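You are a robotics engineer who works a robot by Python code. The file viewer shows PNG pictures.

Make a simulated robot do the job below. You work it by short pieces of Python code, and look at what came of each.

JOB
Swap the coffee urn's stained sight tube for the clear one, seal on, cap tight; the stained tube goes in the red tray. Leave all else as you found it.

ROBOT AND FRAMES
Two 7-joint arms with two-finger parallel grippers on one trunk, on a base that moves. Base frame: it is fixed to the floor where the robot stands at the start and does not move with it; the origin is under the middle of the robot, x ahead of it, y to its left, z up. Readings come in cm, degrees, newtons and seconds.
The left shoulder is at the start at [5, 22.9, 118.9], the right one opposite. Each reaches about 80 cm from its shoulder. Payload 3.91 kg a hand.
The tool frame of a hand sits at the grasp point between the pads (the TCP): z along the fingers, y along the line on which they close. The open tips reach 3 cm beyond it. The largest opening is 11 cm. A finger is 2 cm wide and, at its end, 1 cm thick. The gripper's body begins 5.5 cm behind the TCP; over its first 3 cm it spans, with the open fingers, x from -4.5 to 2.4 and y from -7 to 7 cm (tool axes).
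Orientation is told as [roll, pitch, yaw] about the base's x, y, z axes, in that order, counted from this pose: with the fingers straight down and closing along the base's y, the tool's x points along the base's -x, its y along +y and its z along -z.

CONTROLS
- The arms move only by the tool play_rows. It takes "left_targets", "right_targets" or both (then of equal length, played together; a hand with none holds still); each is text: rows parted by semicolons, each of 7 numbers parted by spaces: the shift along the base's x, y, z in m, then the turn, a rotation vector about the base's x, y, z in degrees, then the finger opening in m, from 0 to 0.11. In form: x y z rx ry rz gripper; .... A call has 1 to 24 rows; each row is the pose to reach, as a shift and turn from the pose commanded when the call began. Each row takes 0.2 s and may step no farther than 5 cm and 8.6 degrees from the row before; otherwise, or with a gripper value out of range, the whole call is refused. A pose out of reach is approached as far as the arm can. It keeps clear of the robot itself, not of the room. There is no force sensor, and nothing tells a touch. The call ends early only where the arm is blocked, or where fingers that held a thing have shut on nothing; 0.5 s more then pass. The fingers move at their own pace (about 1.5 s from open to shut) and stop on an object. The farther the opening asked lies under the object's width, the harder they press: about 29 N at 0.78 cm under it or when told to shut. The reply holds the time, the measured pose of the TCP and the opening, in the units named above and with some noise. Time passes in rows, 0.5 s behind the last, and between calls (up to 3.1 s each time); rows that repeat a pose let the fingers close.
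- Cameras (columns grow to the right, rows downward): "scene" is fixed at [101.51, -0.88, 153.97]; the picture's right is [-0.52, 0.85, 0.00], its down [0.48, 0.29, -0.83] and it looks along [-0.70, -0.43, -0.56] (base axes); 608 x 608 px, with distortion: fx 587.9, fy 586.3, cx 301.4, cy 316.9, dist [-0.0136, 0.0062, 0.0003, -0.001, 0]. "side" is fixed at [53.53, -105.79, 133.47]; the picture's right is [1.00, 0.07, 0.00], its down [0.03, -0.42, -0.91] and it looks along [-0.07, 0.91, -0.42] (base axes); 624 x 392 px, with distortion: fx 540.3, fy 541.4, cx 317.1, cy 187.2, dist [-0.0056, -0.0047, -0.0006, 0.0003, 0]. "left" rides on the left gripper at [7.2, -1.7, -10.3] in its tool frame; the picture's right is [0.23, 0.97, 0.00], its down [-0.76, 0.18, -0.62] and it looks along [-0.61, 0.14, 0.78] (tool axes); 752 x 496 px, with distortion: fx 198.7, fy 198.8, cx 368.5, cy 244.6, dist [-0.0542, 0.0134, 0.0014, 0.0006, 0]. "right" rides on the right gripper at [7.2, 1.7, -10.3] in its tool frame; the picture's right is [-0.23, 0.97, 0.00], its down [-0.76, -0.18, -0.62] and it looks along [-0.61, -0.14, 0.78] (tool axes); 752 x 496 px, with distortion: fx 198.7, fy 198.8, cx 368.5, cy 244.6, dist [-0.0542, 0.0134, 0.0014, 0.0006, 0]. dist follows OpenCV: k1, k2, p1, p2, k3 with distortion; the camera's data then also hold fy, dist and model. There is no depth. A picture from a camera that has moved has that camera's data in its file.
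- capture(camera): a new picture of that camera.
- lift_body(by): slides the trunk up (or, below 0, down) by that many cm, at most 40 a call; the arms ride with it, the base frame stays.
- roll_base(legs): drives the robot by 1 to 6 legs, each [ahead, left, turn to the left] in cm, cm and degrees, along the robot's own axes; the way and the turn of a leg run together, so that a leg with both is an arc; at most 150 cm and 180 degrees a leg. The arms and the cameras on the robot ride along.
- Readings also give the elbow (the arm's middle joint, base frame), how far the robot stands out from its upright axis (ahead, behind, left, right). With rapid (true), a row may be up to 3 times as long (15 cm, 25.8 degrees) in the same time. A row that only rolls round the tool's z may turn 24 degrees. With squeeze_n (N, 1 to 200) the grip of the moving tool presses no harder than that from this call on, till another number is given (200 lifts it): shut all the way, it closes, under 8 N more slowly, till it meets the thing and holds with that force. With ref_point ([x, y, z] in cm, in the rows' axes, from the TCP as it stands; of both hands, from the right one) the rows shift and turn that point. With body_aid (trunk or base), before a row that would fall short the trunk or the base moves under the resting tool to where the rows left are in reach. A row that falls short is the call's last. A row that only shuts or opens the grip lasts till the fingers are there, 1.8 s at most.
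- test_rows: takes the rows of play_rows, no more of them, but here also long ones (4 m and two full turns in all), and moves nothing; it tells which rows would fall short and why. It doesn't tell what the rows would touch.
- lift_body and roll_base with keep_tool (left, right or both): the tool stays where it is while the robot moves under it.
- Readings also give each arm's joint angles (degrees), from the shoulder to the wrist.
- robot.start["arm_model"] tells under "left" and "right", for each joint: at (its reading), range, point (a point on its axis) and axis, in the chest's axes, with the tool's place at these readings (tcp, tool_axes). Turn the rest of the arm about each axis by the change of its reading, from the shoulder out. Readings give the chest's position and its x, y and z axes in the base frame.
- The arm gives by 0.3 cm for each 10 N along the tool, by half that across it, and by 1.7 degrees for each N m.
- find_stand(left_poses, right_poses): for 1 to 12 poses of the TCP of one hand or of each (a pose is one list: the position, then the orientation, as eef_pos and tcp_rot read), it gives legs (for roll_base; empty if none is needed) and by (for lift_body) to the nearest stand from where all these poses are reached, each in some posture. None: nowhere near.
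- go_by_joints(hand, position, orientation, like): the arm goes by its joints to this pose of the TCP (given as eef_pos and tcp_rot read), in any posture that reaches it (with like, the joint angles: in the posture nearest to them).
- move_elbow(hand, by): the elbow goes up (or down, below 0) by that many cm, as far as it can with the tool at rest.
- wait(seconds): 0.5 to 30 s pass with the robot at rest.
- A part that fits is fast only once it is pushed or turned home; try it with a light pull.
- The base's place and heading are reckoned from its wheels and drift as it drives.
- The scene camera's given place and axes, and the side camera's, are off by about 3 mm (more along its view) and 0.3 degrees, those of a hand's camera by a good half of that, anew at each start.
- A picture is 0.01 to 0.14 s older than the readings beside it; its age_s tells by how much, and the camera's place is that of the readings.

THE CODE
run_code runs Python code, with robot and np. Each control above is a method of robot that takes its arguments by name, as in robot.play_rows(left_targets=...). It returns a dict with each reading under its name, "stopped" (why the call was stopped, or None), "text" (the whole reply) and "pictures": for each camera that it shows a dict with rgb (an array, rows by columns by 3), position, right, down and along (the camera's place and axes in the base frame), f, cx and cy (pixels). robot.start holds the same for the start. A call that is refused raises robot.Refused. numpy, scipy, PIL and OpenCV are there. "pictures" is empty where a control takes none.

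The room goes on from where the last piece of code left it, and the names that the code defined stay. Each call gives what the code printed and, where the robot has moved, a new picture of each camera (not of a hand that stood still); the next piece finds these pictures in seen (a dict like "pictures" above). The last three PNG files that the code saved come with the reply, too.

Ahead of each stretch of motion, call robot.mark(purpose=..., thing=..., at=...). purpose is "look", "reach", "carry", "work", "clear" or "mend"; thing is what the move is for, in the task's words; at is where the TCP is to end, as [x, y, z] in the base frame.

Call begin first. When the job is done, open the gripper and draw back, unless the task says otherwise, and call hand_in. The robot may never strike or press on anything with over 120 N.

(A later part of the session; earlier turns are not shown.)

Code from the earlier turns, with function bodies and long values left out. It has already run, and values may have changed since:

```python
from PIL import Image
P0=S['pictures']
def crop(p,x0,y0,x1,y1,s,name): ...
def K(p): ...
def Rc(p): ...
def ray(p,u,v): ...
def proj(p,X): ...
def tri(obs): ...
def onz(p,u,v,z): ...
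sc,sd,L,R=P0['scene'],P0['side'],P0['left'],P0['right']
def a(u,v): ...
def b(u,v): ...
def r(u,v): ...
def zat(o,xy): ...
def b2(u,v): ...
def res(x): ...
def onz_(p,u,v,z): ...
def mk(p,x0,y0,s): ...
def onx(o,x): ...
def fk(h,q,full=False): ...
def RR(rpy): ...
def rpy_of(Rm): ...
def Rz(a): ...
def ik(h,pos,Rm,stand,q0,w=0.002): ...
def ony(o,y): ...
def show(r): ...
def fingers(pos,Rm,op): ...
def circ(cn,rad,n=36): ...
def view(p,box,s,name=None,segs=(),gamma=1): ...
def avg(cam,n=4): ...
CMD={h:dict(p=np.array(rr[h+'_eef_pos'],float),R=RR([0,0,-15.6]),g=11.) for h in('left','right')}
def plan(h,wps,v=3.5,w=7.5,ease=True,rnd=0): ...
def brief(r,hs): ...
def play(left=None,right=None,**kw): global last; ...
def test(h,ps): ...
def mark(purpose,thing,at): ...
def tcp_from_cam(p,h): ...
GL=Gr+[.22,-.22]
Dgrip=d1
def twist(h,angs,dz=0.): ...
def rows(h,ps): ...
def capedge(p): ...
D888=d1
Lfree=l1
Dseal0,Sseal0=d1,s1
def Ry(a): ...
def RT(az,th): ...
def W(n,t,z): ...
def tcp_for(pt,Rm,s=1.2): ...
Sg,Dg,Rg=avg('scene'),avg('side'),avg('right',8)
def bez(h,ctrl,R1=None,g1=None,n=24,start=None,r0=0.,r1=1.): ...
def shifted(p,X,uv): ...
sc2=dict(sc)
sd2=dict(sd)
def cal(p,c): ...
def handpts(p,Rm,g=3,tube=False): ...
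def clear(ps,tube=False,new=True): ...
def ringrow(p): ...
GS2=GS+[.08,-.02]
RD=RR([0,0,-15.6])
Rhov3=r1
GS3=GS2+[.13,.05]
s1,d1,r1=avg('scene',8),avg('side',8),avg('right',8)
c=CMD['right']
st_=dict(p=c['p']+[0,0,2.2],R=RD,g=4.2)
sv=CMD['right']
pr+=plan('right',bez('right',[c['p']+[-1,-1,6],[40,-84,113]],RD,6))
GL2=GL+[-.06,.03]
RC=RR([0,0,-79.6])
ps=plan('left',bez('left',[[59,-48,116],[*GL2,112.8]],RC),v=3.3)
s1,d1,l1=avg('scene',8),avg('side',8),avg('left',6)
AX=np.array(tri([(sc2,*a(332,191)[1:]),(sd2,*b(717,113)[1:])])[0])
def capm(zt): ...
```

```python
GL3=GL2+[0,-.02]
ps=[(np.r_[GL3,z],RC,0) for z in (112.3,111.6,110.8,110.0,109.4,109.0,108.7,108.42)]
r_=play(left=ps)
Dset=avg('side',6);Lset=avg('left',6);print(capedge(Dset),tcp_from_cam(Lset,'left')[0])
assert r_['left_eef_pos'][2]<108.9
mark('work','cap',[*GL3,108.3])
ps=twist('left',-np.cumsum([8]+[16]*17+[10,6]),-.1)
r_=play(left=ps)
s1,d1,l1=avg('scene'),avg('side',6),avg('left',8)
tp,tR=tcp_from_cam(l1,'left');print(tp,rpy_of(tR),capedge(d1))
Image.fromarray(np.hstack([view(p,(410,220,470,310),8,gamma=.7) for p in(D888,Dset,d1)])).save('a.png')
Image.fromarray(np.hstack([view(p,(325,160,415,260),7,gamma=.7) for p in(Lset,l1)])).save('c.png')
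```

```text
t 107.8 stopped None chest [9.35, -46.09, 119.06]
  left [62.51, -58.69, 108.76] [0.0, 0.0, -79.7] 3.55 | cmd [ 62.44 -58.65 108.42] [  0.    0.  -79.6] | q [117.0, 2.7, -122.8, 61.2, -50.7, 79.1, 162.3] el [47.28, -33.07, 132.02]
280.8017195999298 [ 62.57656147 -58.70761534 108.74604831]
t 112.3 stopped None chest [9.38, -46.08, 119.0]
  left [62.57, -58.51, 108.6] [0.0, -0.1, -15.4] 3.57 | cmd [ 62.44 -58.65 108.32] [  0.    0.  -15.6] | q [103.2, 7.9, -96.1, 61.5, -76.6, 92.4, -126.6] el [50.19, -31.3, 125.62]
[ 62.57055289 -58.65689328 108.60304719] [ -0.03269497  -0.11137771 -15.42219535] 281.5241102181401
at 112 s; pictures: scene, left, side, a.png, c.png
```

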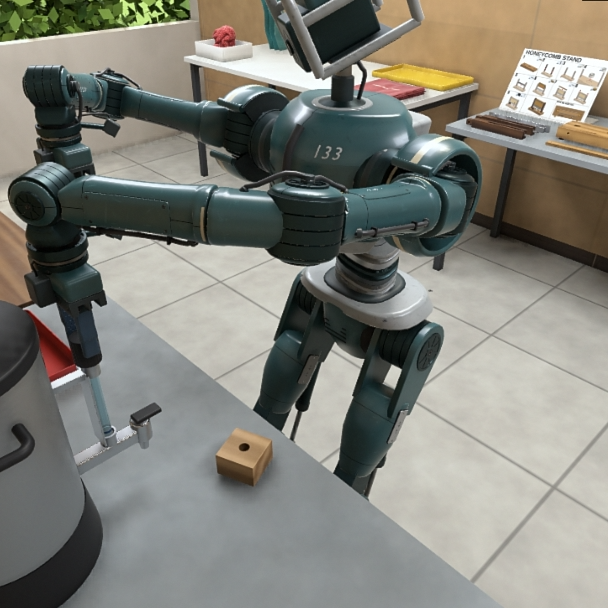

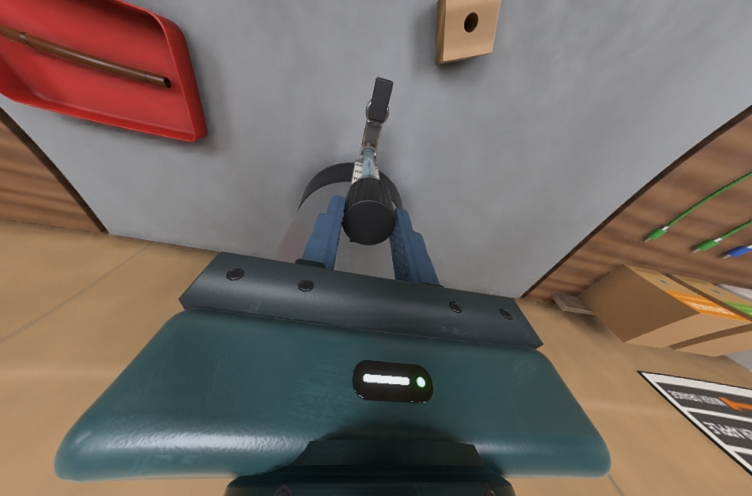

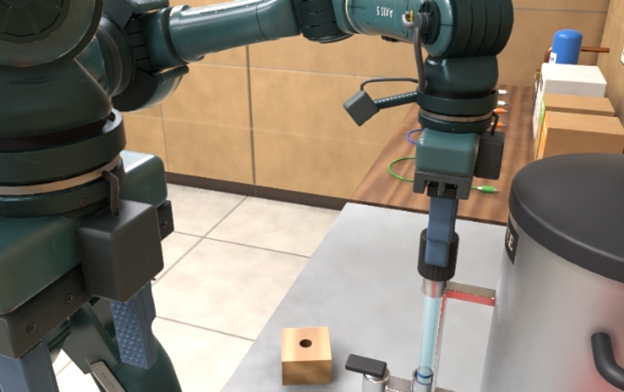

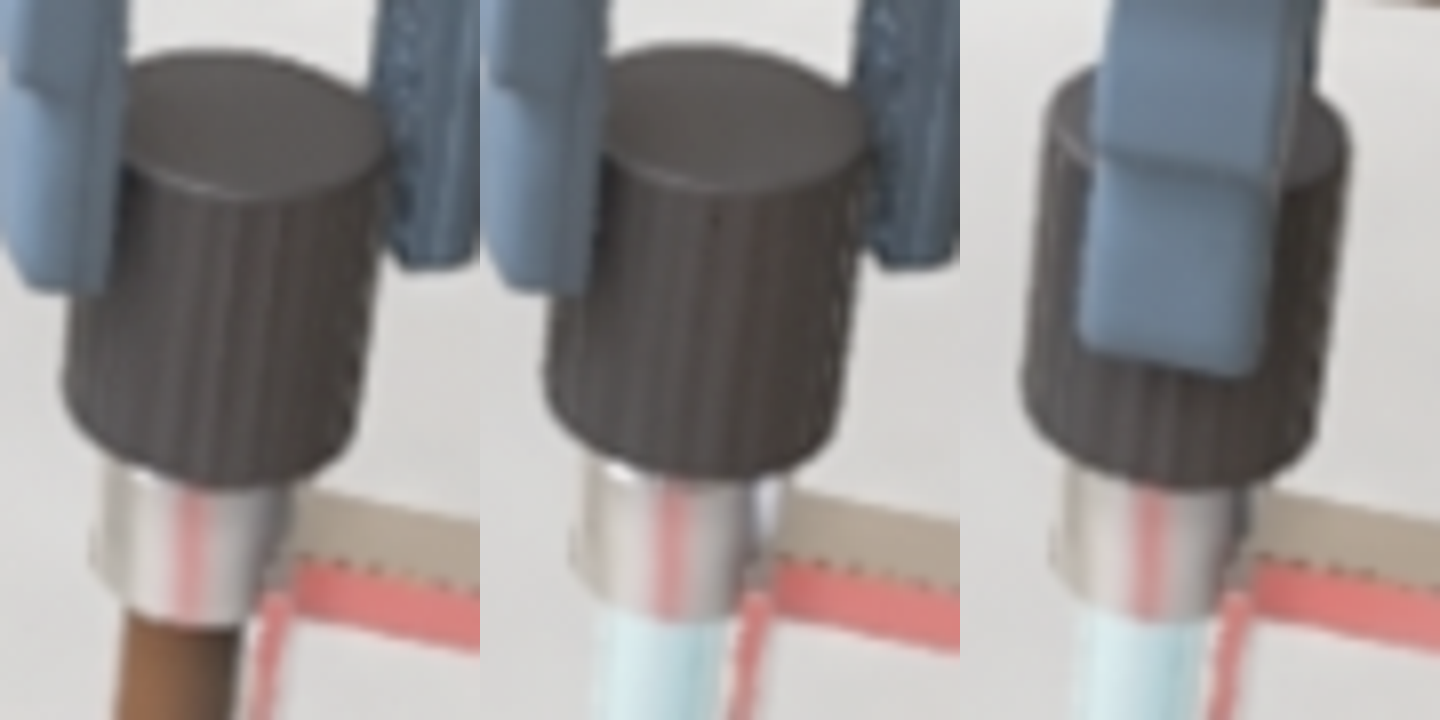

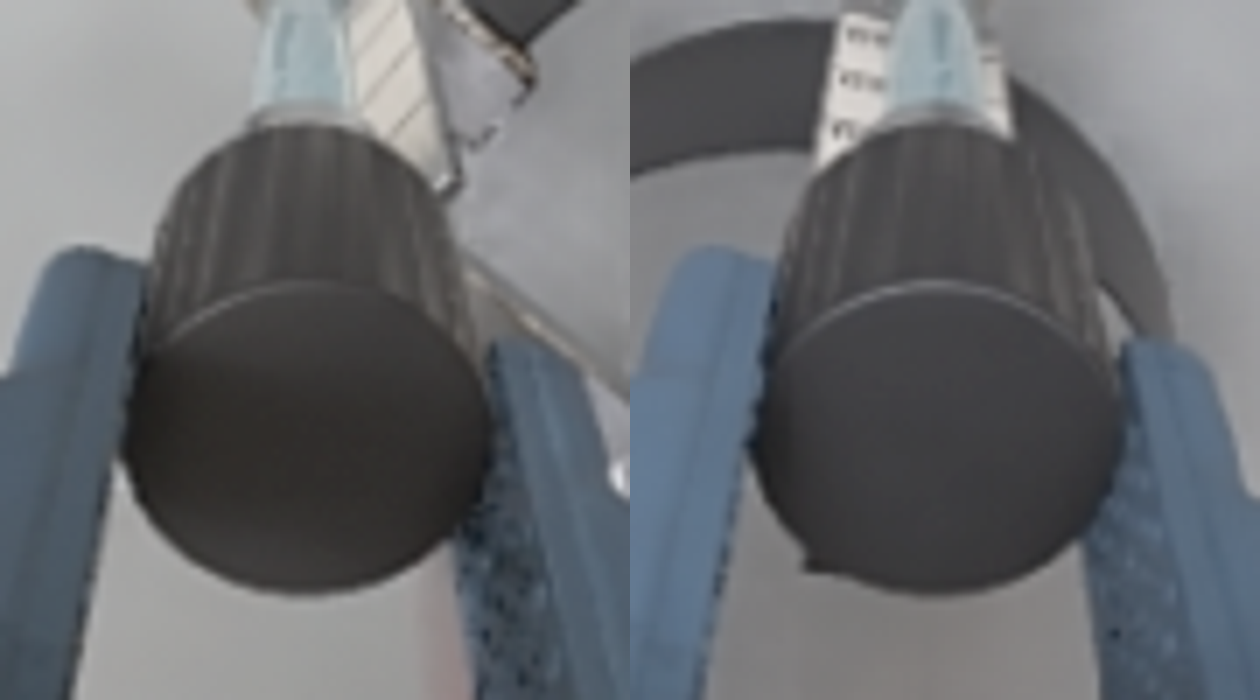

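```python
def regrip(z,back):
    c=CMD['left'];p=np.r_[GL3,z]
    n=int(np.ceil((back-20)/23));angs=np.cumsum([10]+[(back-20)/n]*n+[10])
    ps=[(p,c['R'],0),(p,c['R'],5.0)]+[(p,Rz(a_)@c['R'],5.0) for a_ in angs]
    ps+=[(p,ps[-1][1],0)]
    return play(left=ps)
D1=d1
mark('work','cap',[*GL3,108.35])
regrip(108.55,296)
La=avg('left',6)
r_=play(left=twist('left',-np.cumsum([8]+[16]*19+[10,4]),-.2))
s1,d1,l1=avg('scene'),avg('side',6),avg('left',8)
tp,tR=tcp_from_cam(l1,'left');print(tp,rpy_of(tR),capedge(d1))
Image.fromarray(np.hstack([view(p,(410,220,470,310),8,gamma=.7) for p in(Dgrip,D1,d1)])).save('a.png')
Image.fromarray(np.hstack([view(p,(325,160,415,260),7,gamma=.7) for p in(La,l1)])).save('c.png')
```

```text
t 116.7 stopped None chest [9.38, -46.08, 119.02]
  left [62.49, -58.6, 108.55] [0.1, 0.2, -79.2] 3.57 | cmd [ 62.44 -58.65 108.55] [  0.    0.  -79.6] | q [117.2, 2.6, -123.3, 61.5, -50.4, 78.9, 162.8] el [47.07, -33.2, 132.02]
t 121.5 stopped None chest [9.39, -46.08, 119.0]
  left [62.47, -58.64, 108.46] [0.2, -0.1, -45.5] 3.57 | cmd [ 62.44 -58.65 108.35] [  0.    0.  -45.6] | q [102.4, 7.8, -94.8, 61.6, -77.9, 93.2, -156.3] el [49.8, -31.57, 125.36]
[ 62.51953567 -58.45737329 108.53246118] [  0.2140096    0.11124819 -45.54328972] 282.3375656121436
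at 121 s; pictures: scene, left, side, a.png, c.png
```

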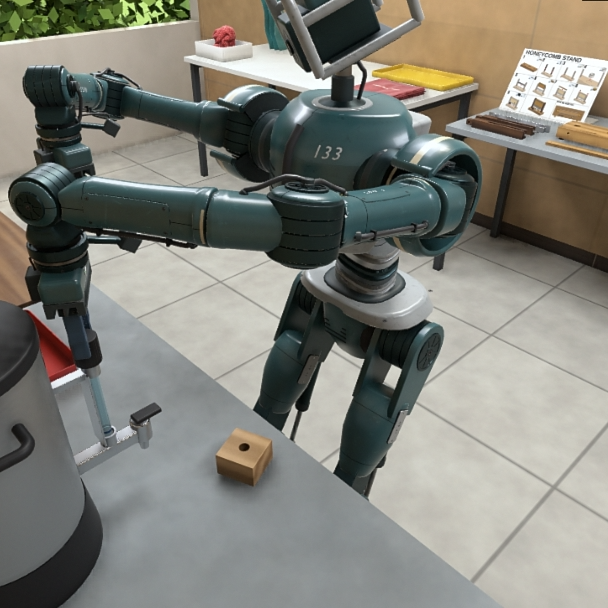

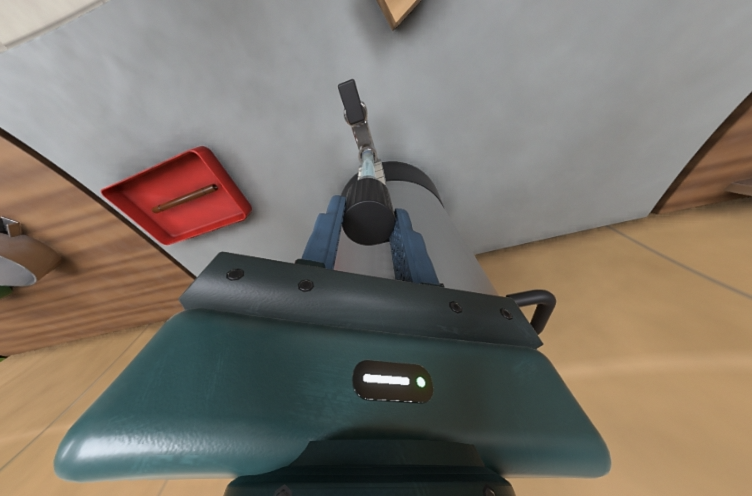

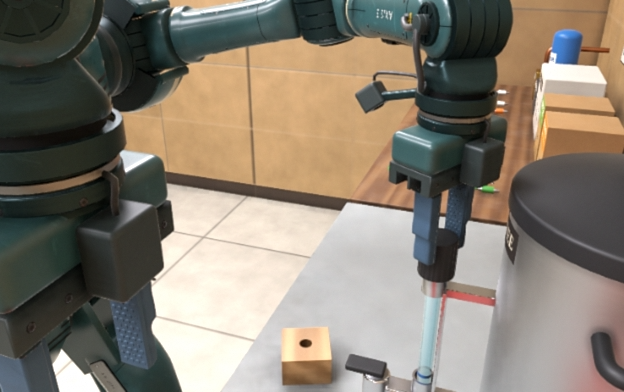

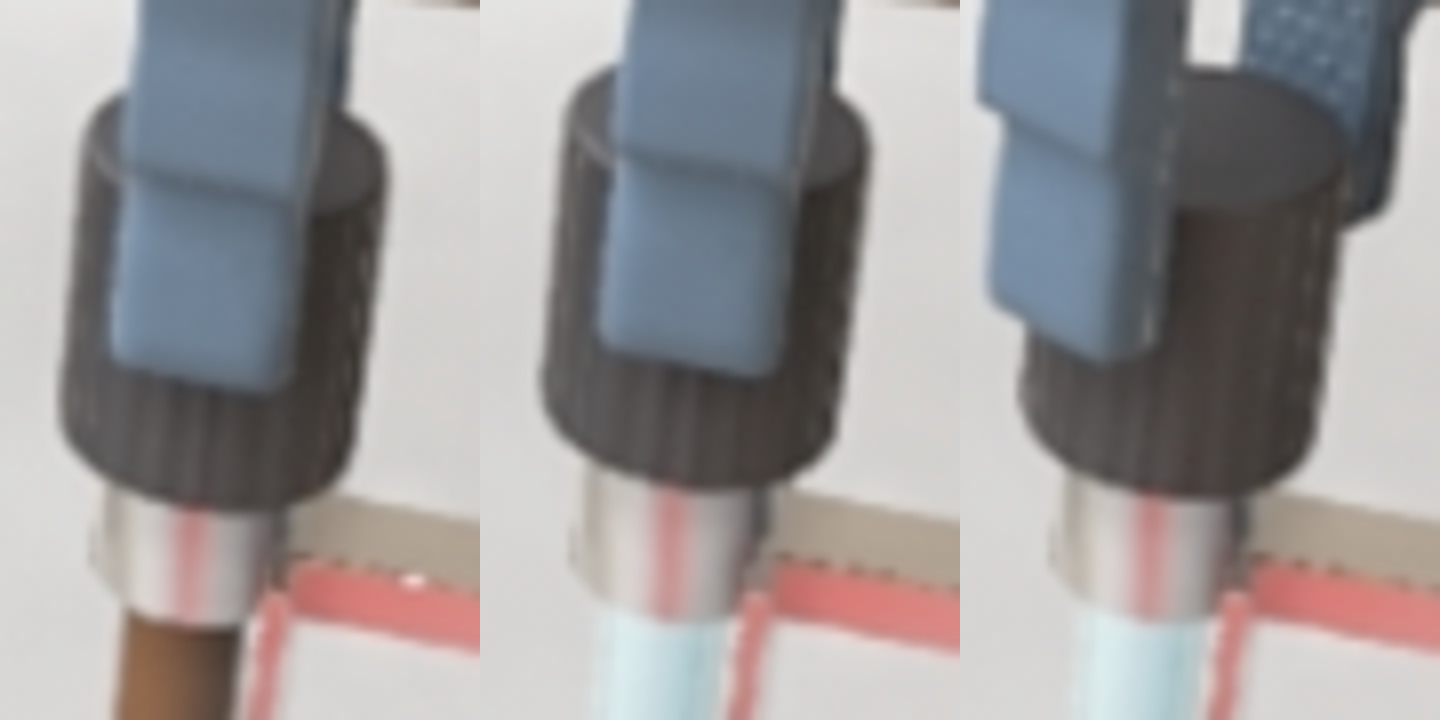

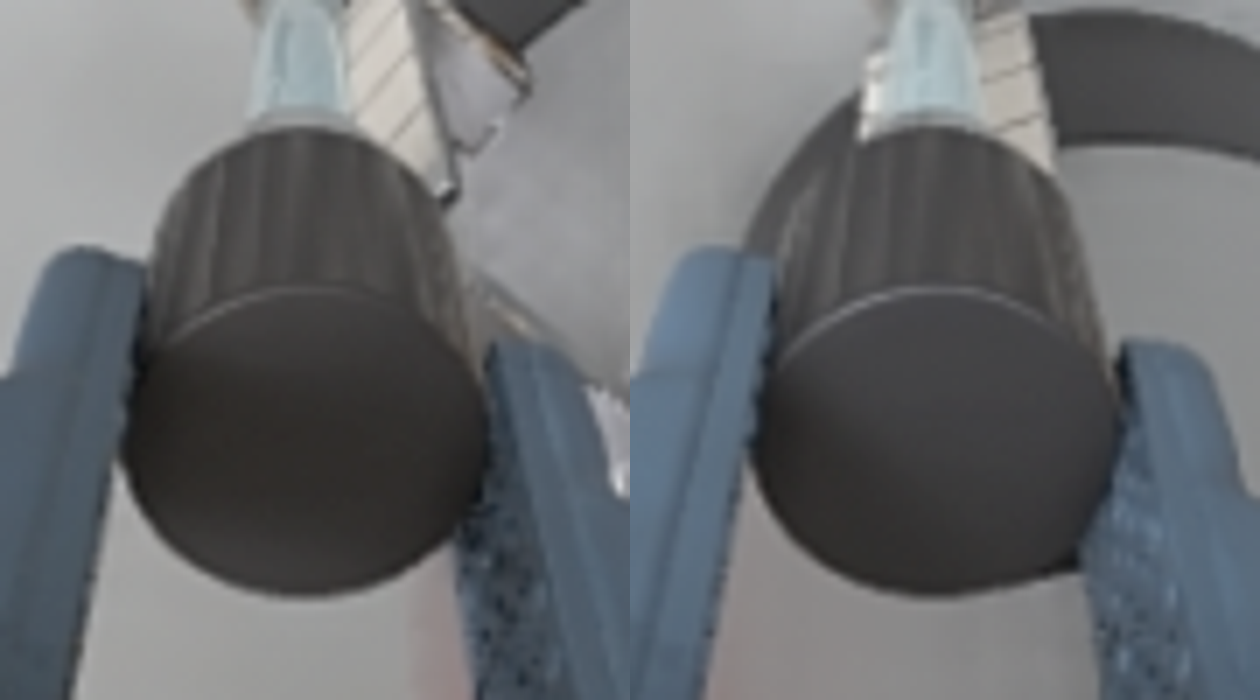

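```python
D2=d1
regrip(108.5,326)
La=avg('left',6)
def lag(r): return (r['left_tcp_rot'][2]-rpy_of(CMD['left']['R'])[2]+180)%360-180
r_=play(left=twist('left',-np.cumsum([8]+[16]*15+[10]),-.12));print('lag',lag(r_))
if lag(r_)<.6:
    r_=play(left=twist('left',-np.cumsum([8,9,9,8]),-.02));print('lag',lag(r_))
if lag(r_)<.6:
    r_=play(left=twist('left',-np.cumsum([8,9,9,8]),-.02));print('lag',lag(r_))
s1,d1,l1=avg('scene'),avg('side',6),avg('left',8)
tp,tR=tcp_from_cam(l1,'left');print(tp,rpy_of(tR),capedge(d1))
Image.fromarray(np.hstack([view(p,(410,220,470,310),8,gamma=.7) for p in(Dgrip,D2,d1)])).save('a.png')
Image.fromarray(np.hstack([view(p,(325,160,415,260),7,gamma=.7) for p in(La,l1)])).save('c.png')
```

```text
t 126.3 stopped None chest [9.38, -46.08, 119.01]
  left [62.4, -58.65, 108.5] [0.2, -0.1, -79.4] 3.52 | cmd [ 62.44 -58.65 108.5 ] [  0.    0.  -79.6] | q [117.2, 2.9, -123.1, 61.9, -50.8, 78.7, 163.0] el [47.34, -32.72, 132.09]
t 130.1 stopped None chest [9.38, -46.07, 119.07]
  left [62.47, -58.47, 108.38] [0.2, -0.1, 22.5] 3.53 | cmd [ 62.44 -58.65 108.38] [ 0.   0.  22.4] | q [103.3, 7.9, -96.7, 61.8, -76.1, 92.1, -88.7] el [50.2, -31.27, 125.91]
lag 0.10000000000007958
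t 131.4 stopped None chest [9.25, -46.1, 118.9]
  left [62.48, -58.51, 108.37] [0.1, 0.1, -11.7] 3.53 | cmd [ 62.44 -58.65 108.36] [  0.    0.  -11.6] | q [102.8, 7.9, -95.6, 61.7, -77.1, 92.8, -122.6] el [49.86, -31.12, 125.61]
lag -0.09999999999993747
t 132.5 stopped None chest [9.25, -46.1, 118.9]
  left [62.34, -58.66, 108.36] [0.1, 0.1, -45.5] 3.53 | cmd [ 62.44 -58.65 108.34] [  0.    0.  -45.6] | q [101.6, 8.0, -93.5, 61.8, -79.0, 93.8, -156.1] el [50.06, -31.24, 124.98]
lag 0.10000000000007958
[ 62.51600619 -58.53472871 108.41477284] [ 4.47597135e-02  1.31984690e-01 -4.55315979e+01] 283.40300218909624
at 132 s; pictures: scene, side, a.png, c.png
```

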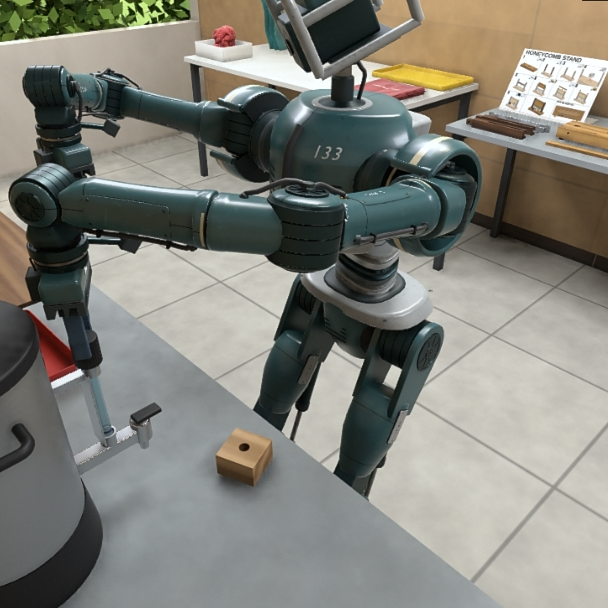

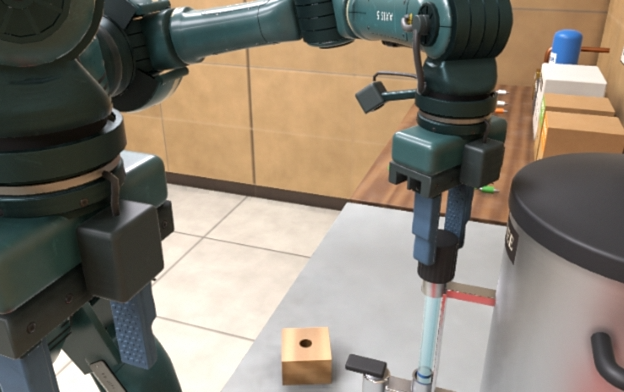

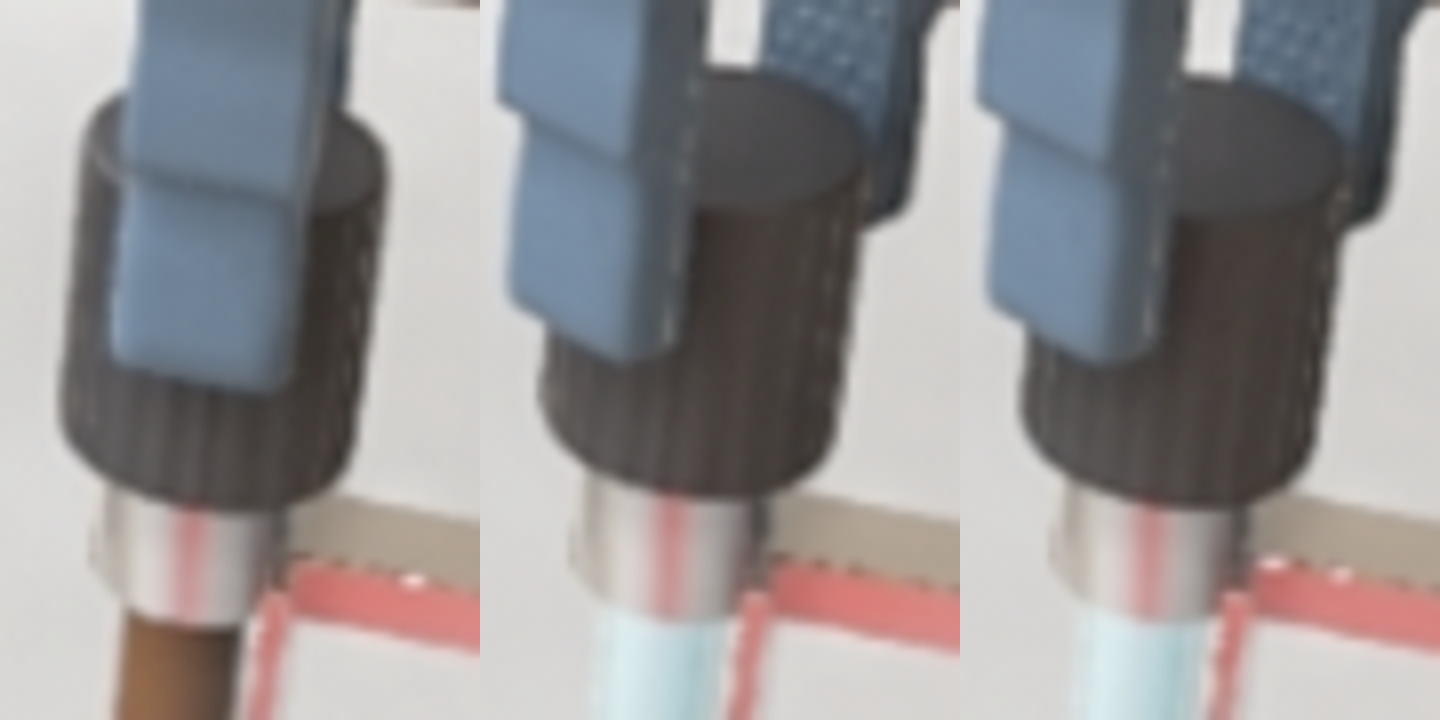

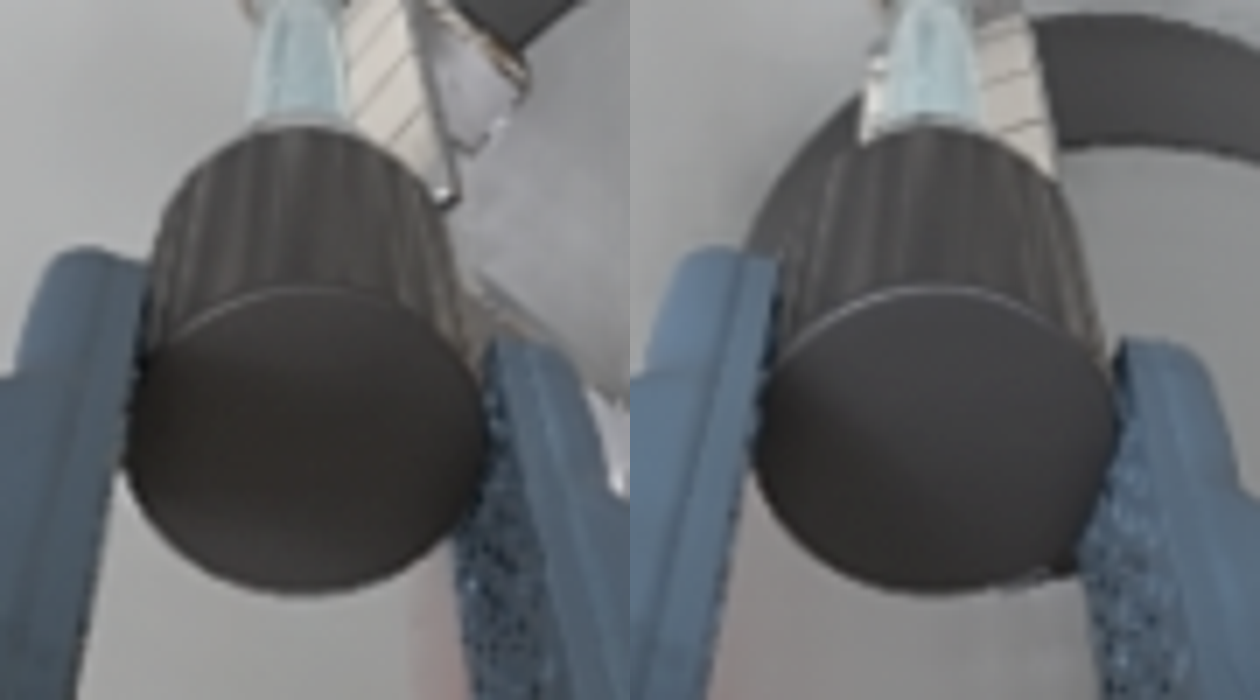

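```python
from scipy.ndimage import map_coordinates,gaussian_filter1d
D3=d1
def ridge(p):
    tp,tR=tcp_from_cam(p,'left');an=np.radians(np.arange(-48,25,.5));g=p['rgb'].astype(float).mean(2);o=0
    for z in np.linspace(2.2,4.6,10):
        uv=proj(p,np.c_[1.8*np.cos(an)-.12,1.8*np.sin(an),0*an+z]@tR.T+tp);o=o+map_coordinates(g,[uv[:,1],uv[:,0]],order=3)
    o=o-gaussian_filter1d(o,14);return an,o
def phase(p,n):
    an,o=ridge(p);z=(o*np.hanning(len(o))*np.exp(1j*n*an)).sum();return round(abs(z)),round(np.degrees(np.angle(z))/n,1)
NR=max(range(14,50),key=lambda n:phase(l1,n)[0]+phase(La,n)[0]);print(NR,phase(La,NR),phase(l1,NR))
c=CMD['left'];p=np.r_[GL3,108.42];back=270
angs=np.cumsum([10]+[250/11]*11+[10])
ps=[(c['p'],c['R'],5.0)]+[(p,Rz(a_)@c['R'],5.0) for a_ in angs];ps+=[(p,ps[-1][1],0)]
play(left=ps,squeeze_n=200)
def state():
    l=avg('left',6);y=rpy_of(tcp_from_cam(l,'left')[1])[2]
    return l,round((y-rpy_of(CMD['left']['R'])[2]+180)%360-180,2),phase(l,NR)
La,lg,ph0=state();print(lg,ph0)
tot=948
for steps in ([7,12,12,12,7],[7,9,9,7],[7,9,9,7],[6,8,6],[6,8,6],[6,8,6]):
    r_=play(left=twist('left',-np.cumsum(steps),-.0004*sum(steps)));tot+=sum(steps)
    l1,lg,ph=state();print('==',tot,'lag',lg,'phase',ph)
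    if lg>.5 or abs((ph[1]-ph0[1]+180/NR)%(360/NR)-180/NR)>2.5: break
d1=avg('side',6);print(capedge(d1))
Image.fromarray(np.hstack([view(p,(410,220,470,310),8,gamma=.7) for p in(Dgrip,D3,d1)])).save('a.png')
Image.fromarray(np.hstack([view(p,(325,160,415,260),7,gamma=.7) for p in(La,l1)])).save('c.png')
```

```text
21 (854, np.float64(-3.7)) (752, np.float64(-4.1))
t 136.8 stopped None chest [9.24, -46.1, 118.88]
  left [62.47, -58.49, 108.52] [0.0, 0.0, -135.5] 3.57 | cmd [ 62.44 -58.65 108.42] [   0.     0.  -135.6] | q [112.9, 5.3, -114.5, 61.9, -59.2, 82.8, 109.6] el [48.7, -32.03, 130.26]
0.03 (1065, np.float64(-6.4))
t 138.2 stopped None chest [9.25, -46.04, 118.96]
  left [62.47, -58.51, 108.5] [-0.1, 0.1, 174.5] 3.54 | cmd [ 62.44 -58.65 108.4 ] [  0.    0.  174.4] | q [110.5, 6.3, -110.1, 62.0, -63.7, 84.9, 61.0] el [48.79, -31.92, 129.34]
== 998 lag 0.18 phase (873, np.float64(-6.3))
t 139.3 stopped None chest [9.22, -46.01, 118.96]
  left [62.47, -58.52, 108.49] [-0.1, -0.1, 142.4] 3.54 | cmd [ 62.44 -58.65 108.39] [  0.    0.  142.4] | q [108.6, 6.7, -106.6, 61.7, -67.0, 86.9, 29.5] el [49.39, -31.59, 128.15]
== 1030 lag -0.12 phase (742, np.float64(-5.5))
t 140.4 stopped None chest [9.21, -46.03, 118.96]
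  left [62.46, -58.53, 108.47] [0.0, -0.2, 110.6] 3.54 | cmd [ 62.44 -58.65 108.37] [  0.    0.  110.4] | q [106.9, 7.2, -103.4, 61.7, -69.9, 88.5, -1.5] el [49.35, -31.48, 127.68]
== 1062 lag 0.26 phase (565, np.float64(-5.0))
t 141.3 stopped None chest [9.21, -46.06, 118.96]
  left [62.48, -58.6, 108.39] [0.0, -0.1, 90.9] 3.54 | cmd [ 62.44 -58.65 108.37] [ 0.   0.  90.4] | q [105.9, 7.5, -101.7, 61.9, -71.6, 89.4, -20.8] el [49.46, -31.59, 127.12]
== 1082 lag 0.46 phase (528, np.float64(-3.3))
284.18333333333334
at 141 s; pictures: scene, left, side, a.png, c.png
```

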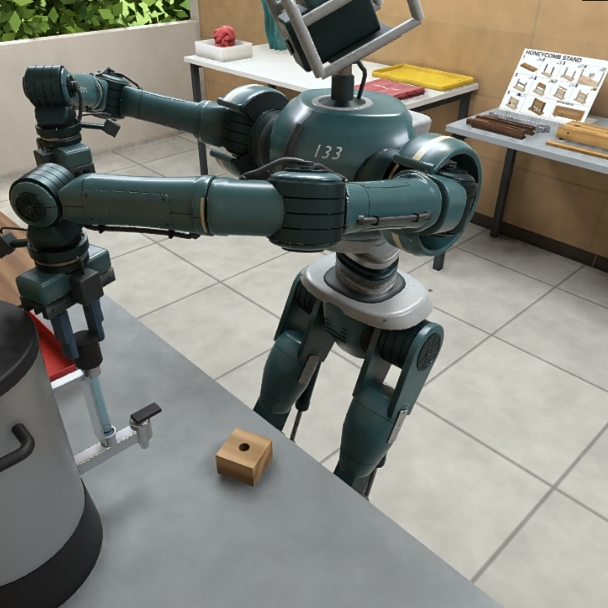

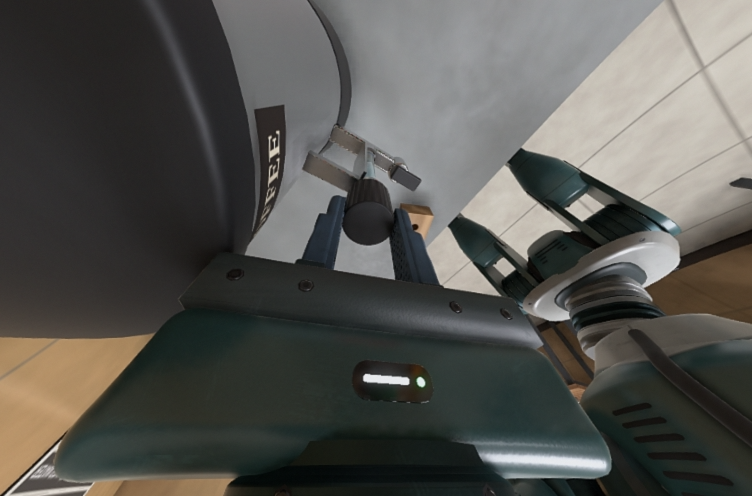

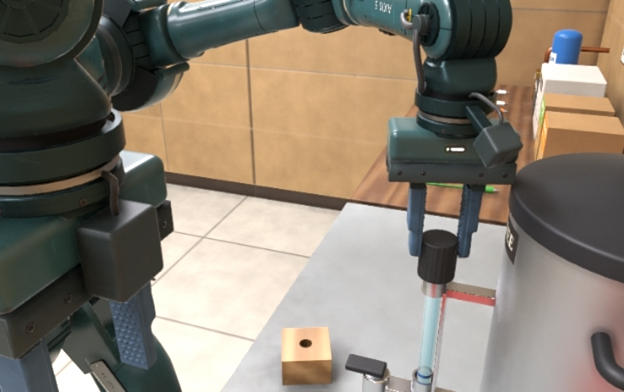

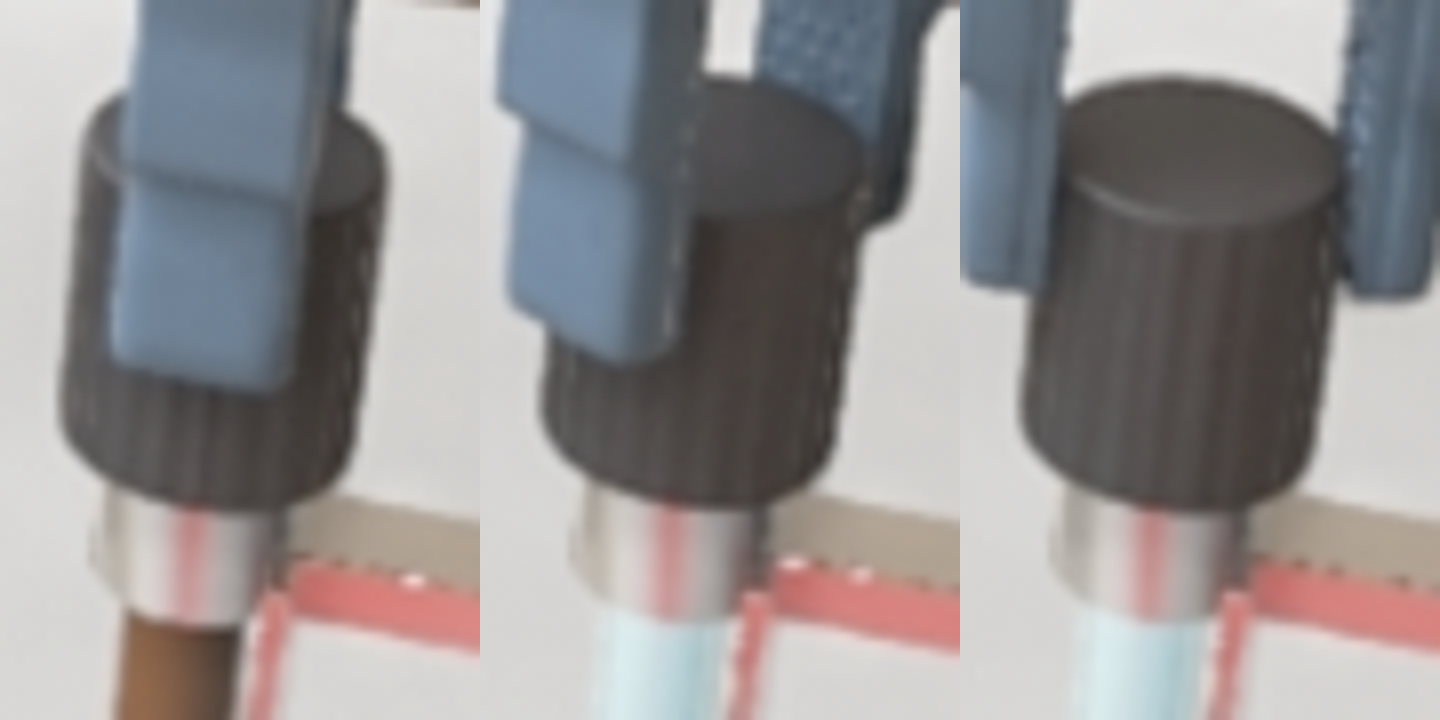

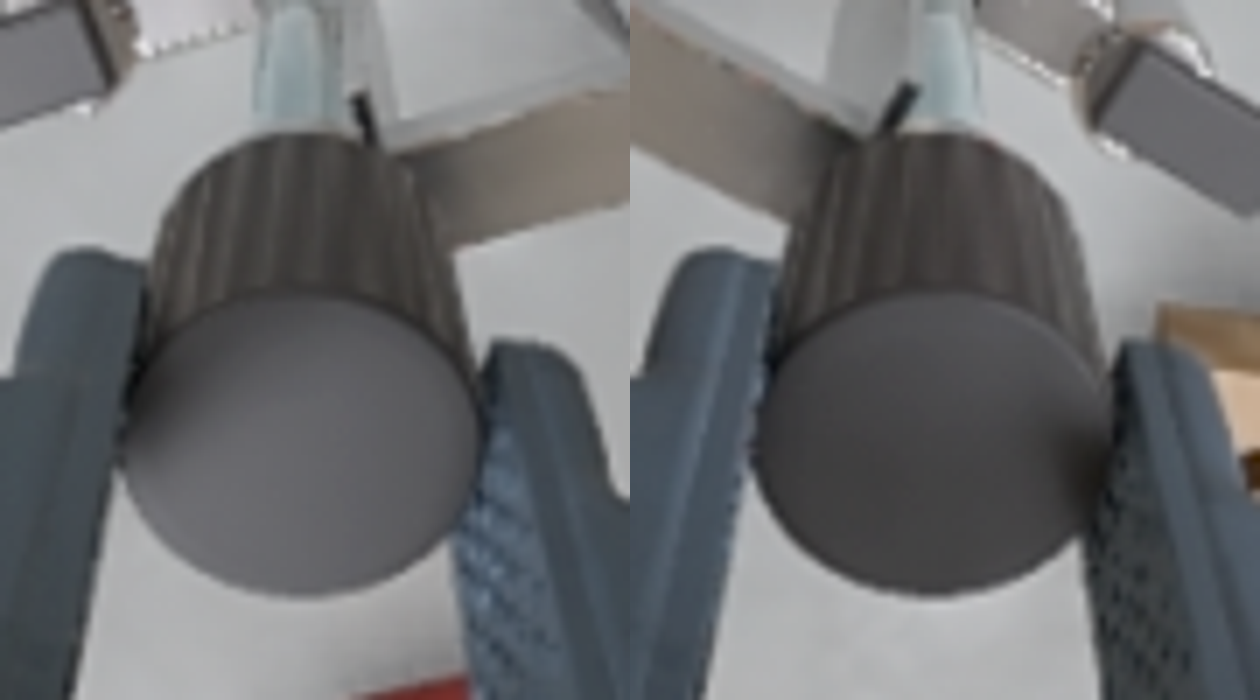

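```python
D4=d1;Lb=l1
r_=play(left=twist('left',[-4,-8],0));tot+=8
l1,lg,ph=state();print('==',tot,'lag',lg,'phase',ph)
d1=avg('side',8);print(capedge(d1))
Image.fromarray(np.hstack([view(p,(412,225,467,300),11,gamma=.55) for p in(D4,d1)])).save('a.png')
Image.fromarray(np.hstack([view(p,(335,165,405,250),9,gamma=.6) for p in(Lb,l1)])).save('c.png')
```

```text
t 142.1 stopped None chest [9.23, -46.06, 118.96]
  left [62.47, -58.61, 108.4] [0.0, 0.0, 83.6] 3.55 | cmd [ 62.44 -58.65 108.37] [ 0.   0.  82.4] | q [105.6, 7.6, -101.0, 62.0, -72.2, 89.7, -28.0] el [49.6, -31.59, 127.03]
== 1090 lag 1.14 phase (462, np.float64(5.9))
284.2058256744738
at 142 s; pictures: scene, left, side, a.png, c.png
```

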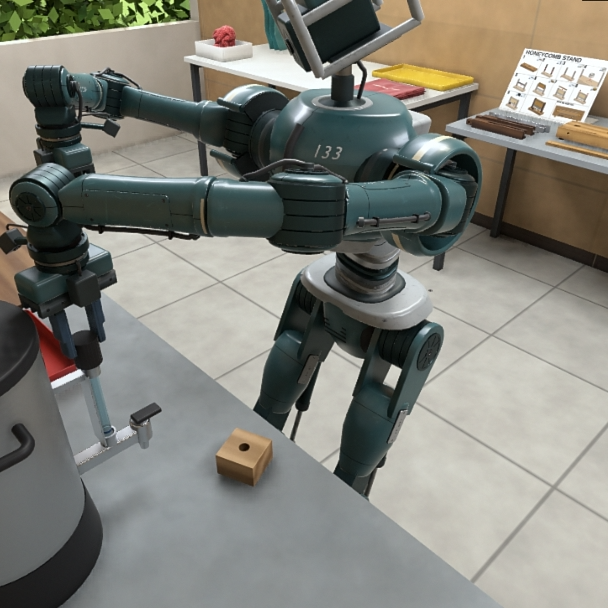

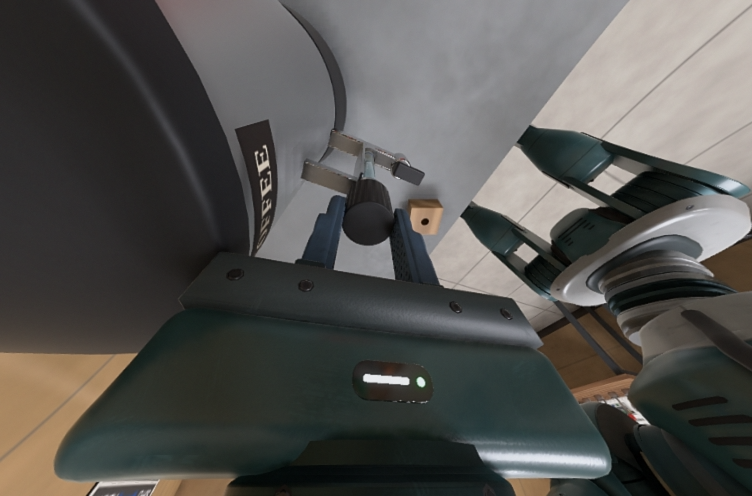

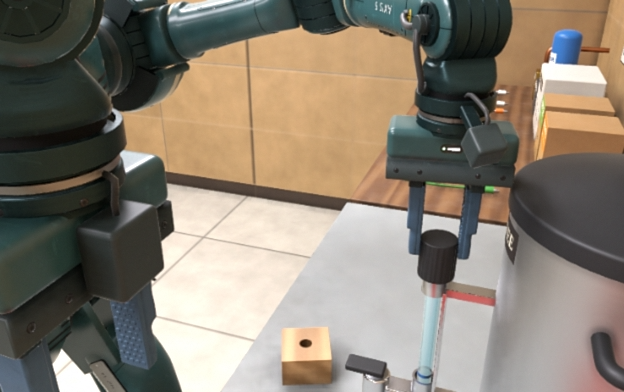

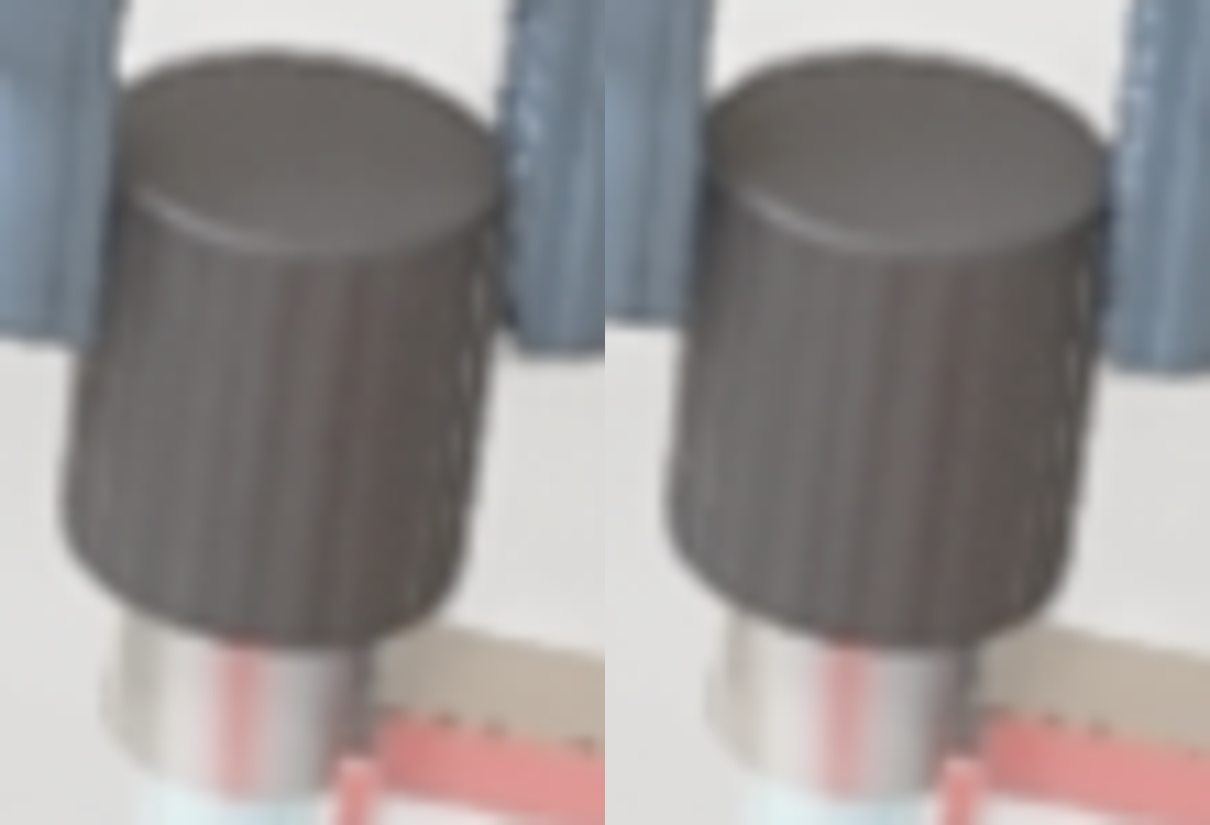

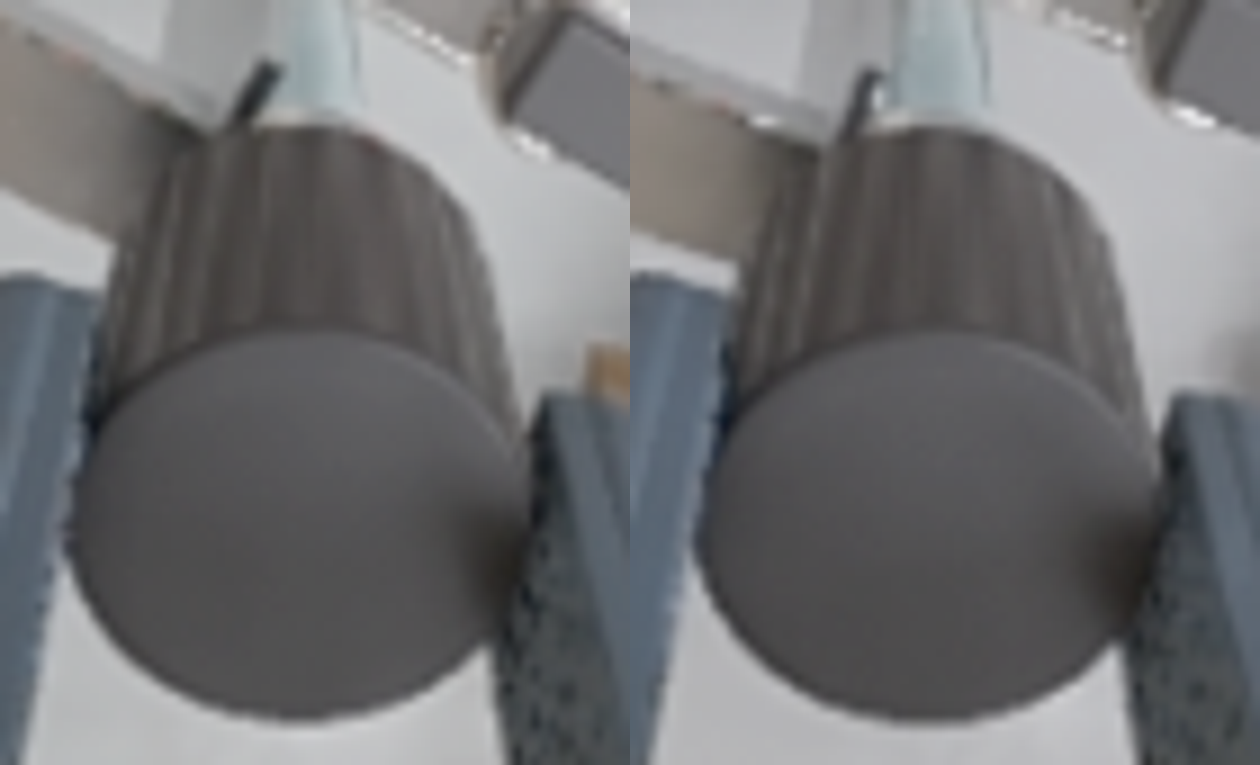

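```python
c=CMD['left'];end=[48,-42,115]
mark('clear','cap',end)
ps=[(c['p'],c['R'],5.2),(c['p']+[0,0,1.2],c['R'],5.2),(c['p']+[0,0,2.8],c['R'],5.2)]
sv=CMD['left'];CMD['left']=dict(p=ps[-1][0],R=c['R'],g=5.2)
ps+=plan('left',bez('left',[c['p']+[-1,1,7],end],c['R'],7))
CMD['left']=sv
test('left',ps)
r_=play(left=ps)
s1,d1,r1=avg('scene',6),avg('side',6),avg('right',4)
S0=dict(sc,rgb=P0['scene']['avg']);D0=dict(sd,rgb=P0['side']['avg'])
def topedge(p):
    g=p['rgb'][:,:,1].astype(float)[225:236,434:442].mean(1);hi=g[:2].mean();lo=g[-2:].mean();return 225+((g-lo)/(hi-lo)).sum()
print(capedge(D0),capedge(d1),topedge(D0),topedge(d1))
Image.fromarray(np.hstack([view(p,(335,215,520,392),4,gamma=.8) for p in(D0,d1)])).save('a.png')
Image.fromarray(np.vstack([view(p,(0,295,290,500),3,gamma=.8) for p in(S0,s1)])).save('b.png')
view(r1,(250,100,700,300),3,'c.png')
```

```text
every row is in reach
t 145.1 stopped None chest [9.27, -46.04, 118.93]
  left [48.02, -41.85, 115.06] [-0.1, 0.2, 82.4] 6.87 | cmd [ 48. -42. 115.] [ 0.   0.  82.4] | q [121.5, 42.9, -96.6, 116.2, -62.9, 93.3, -9.3] el [45.34, -12.05, 131.47]
284.1744109821463 284.12434920395384 229.40532959326788 229.42614145031334
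at 145 s; pictures: scene, left, side, a.png, b.png, c.png
```

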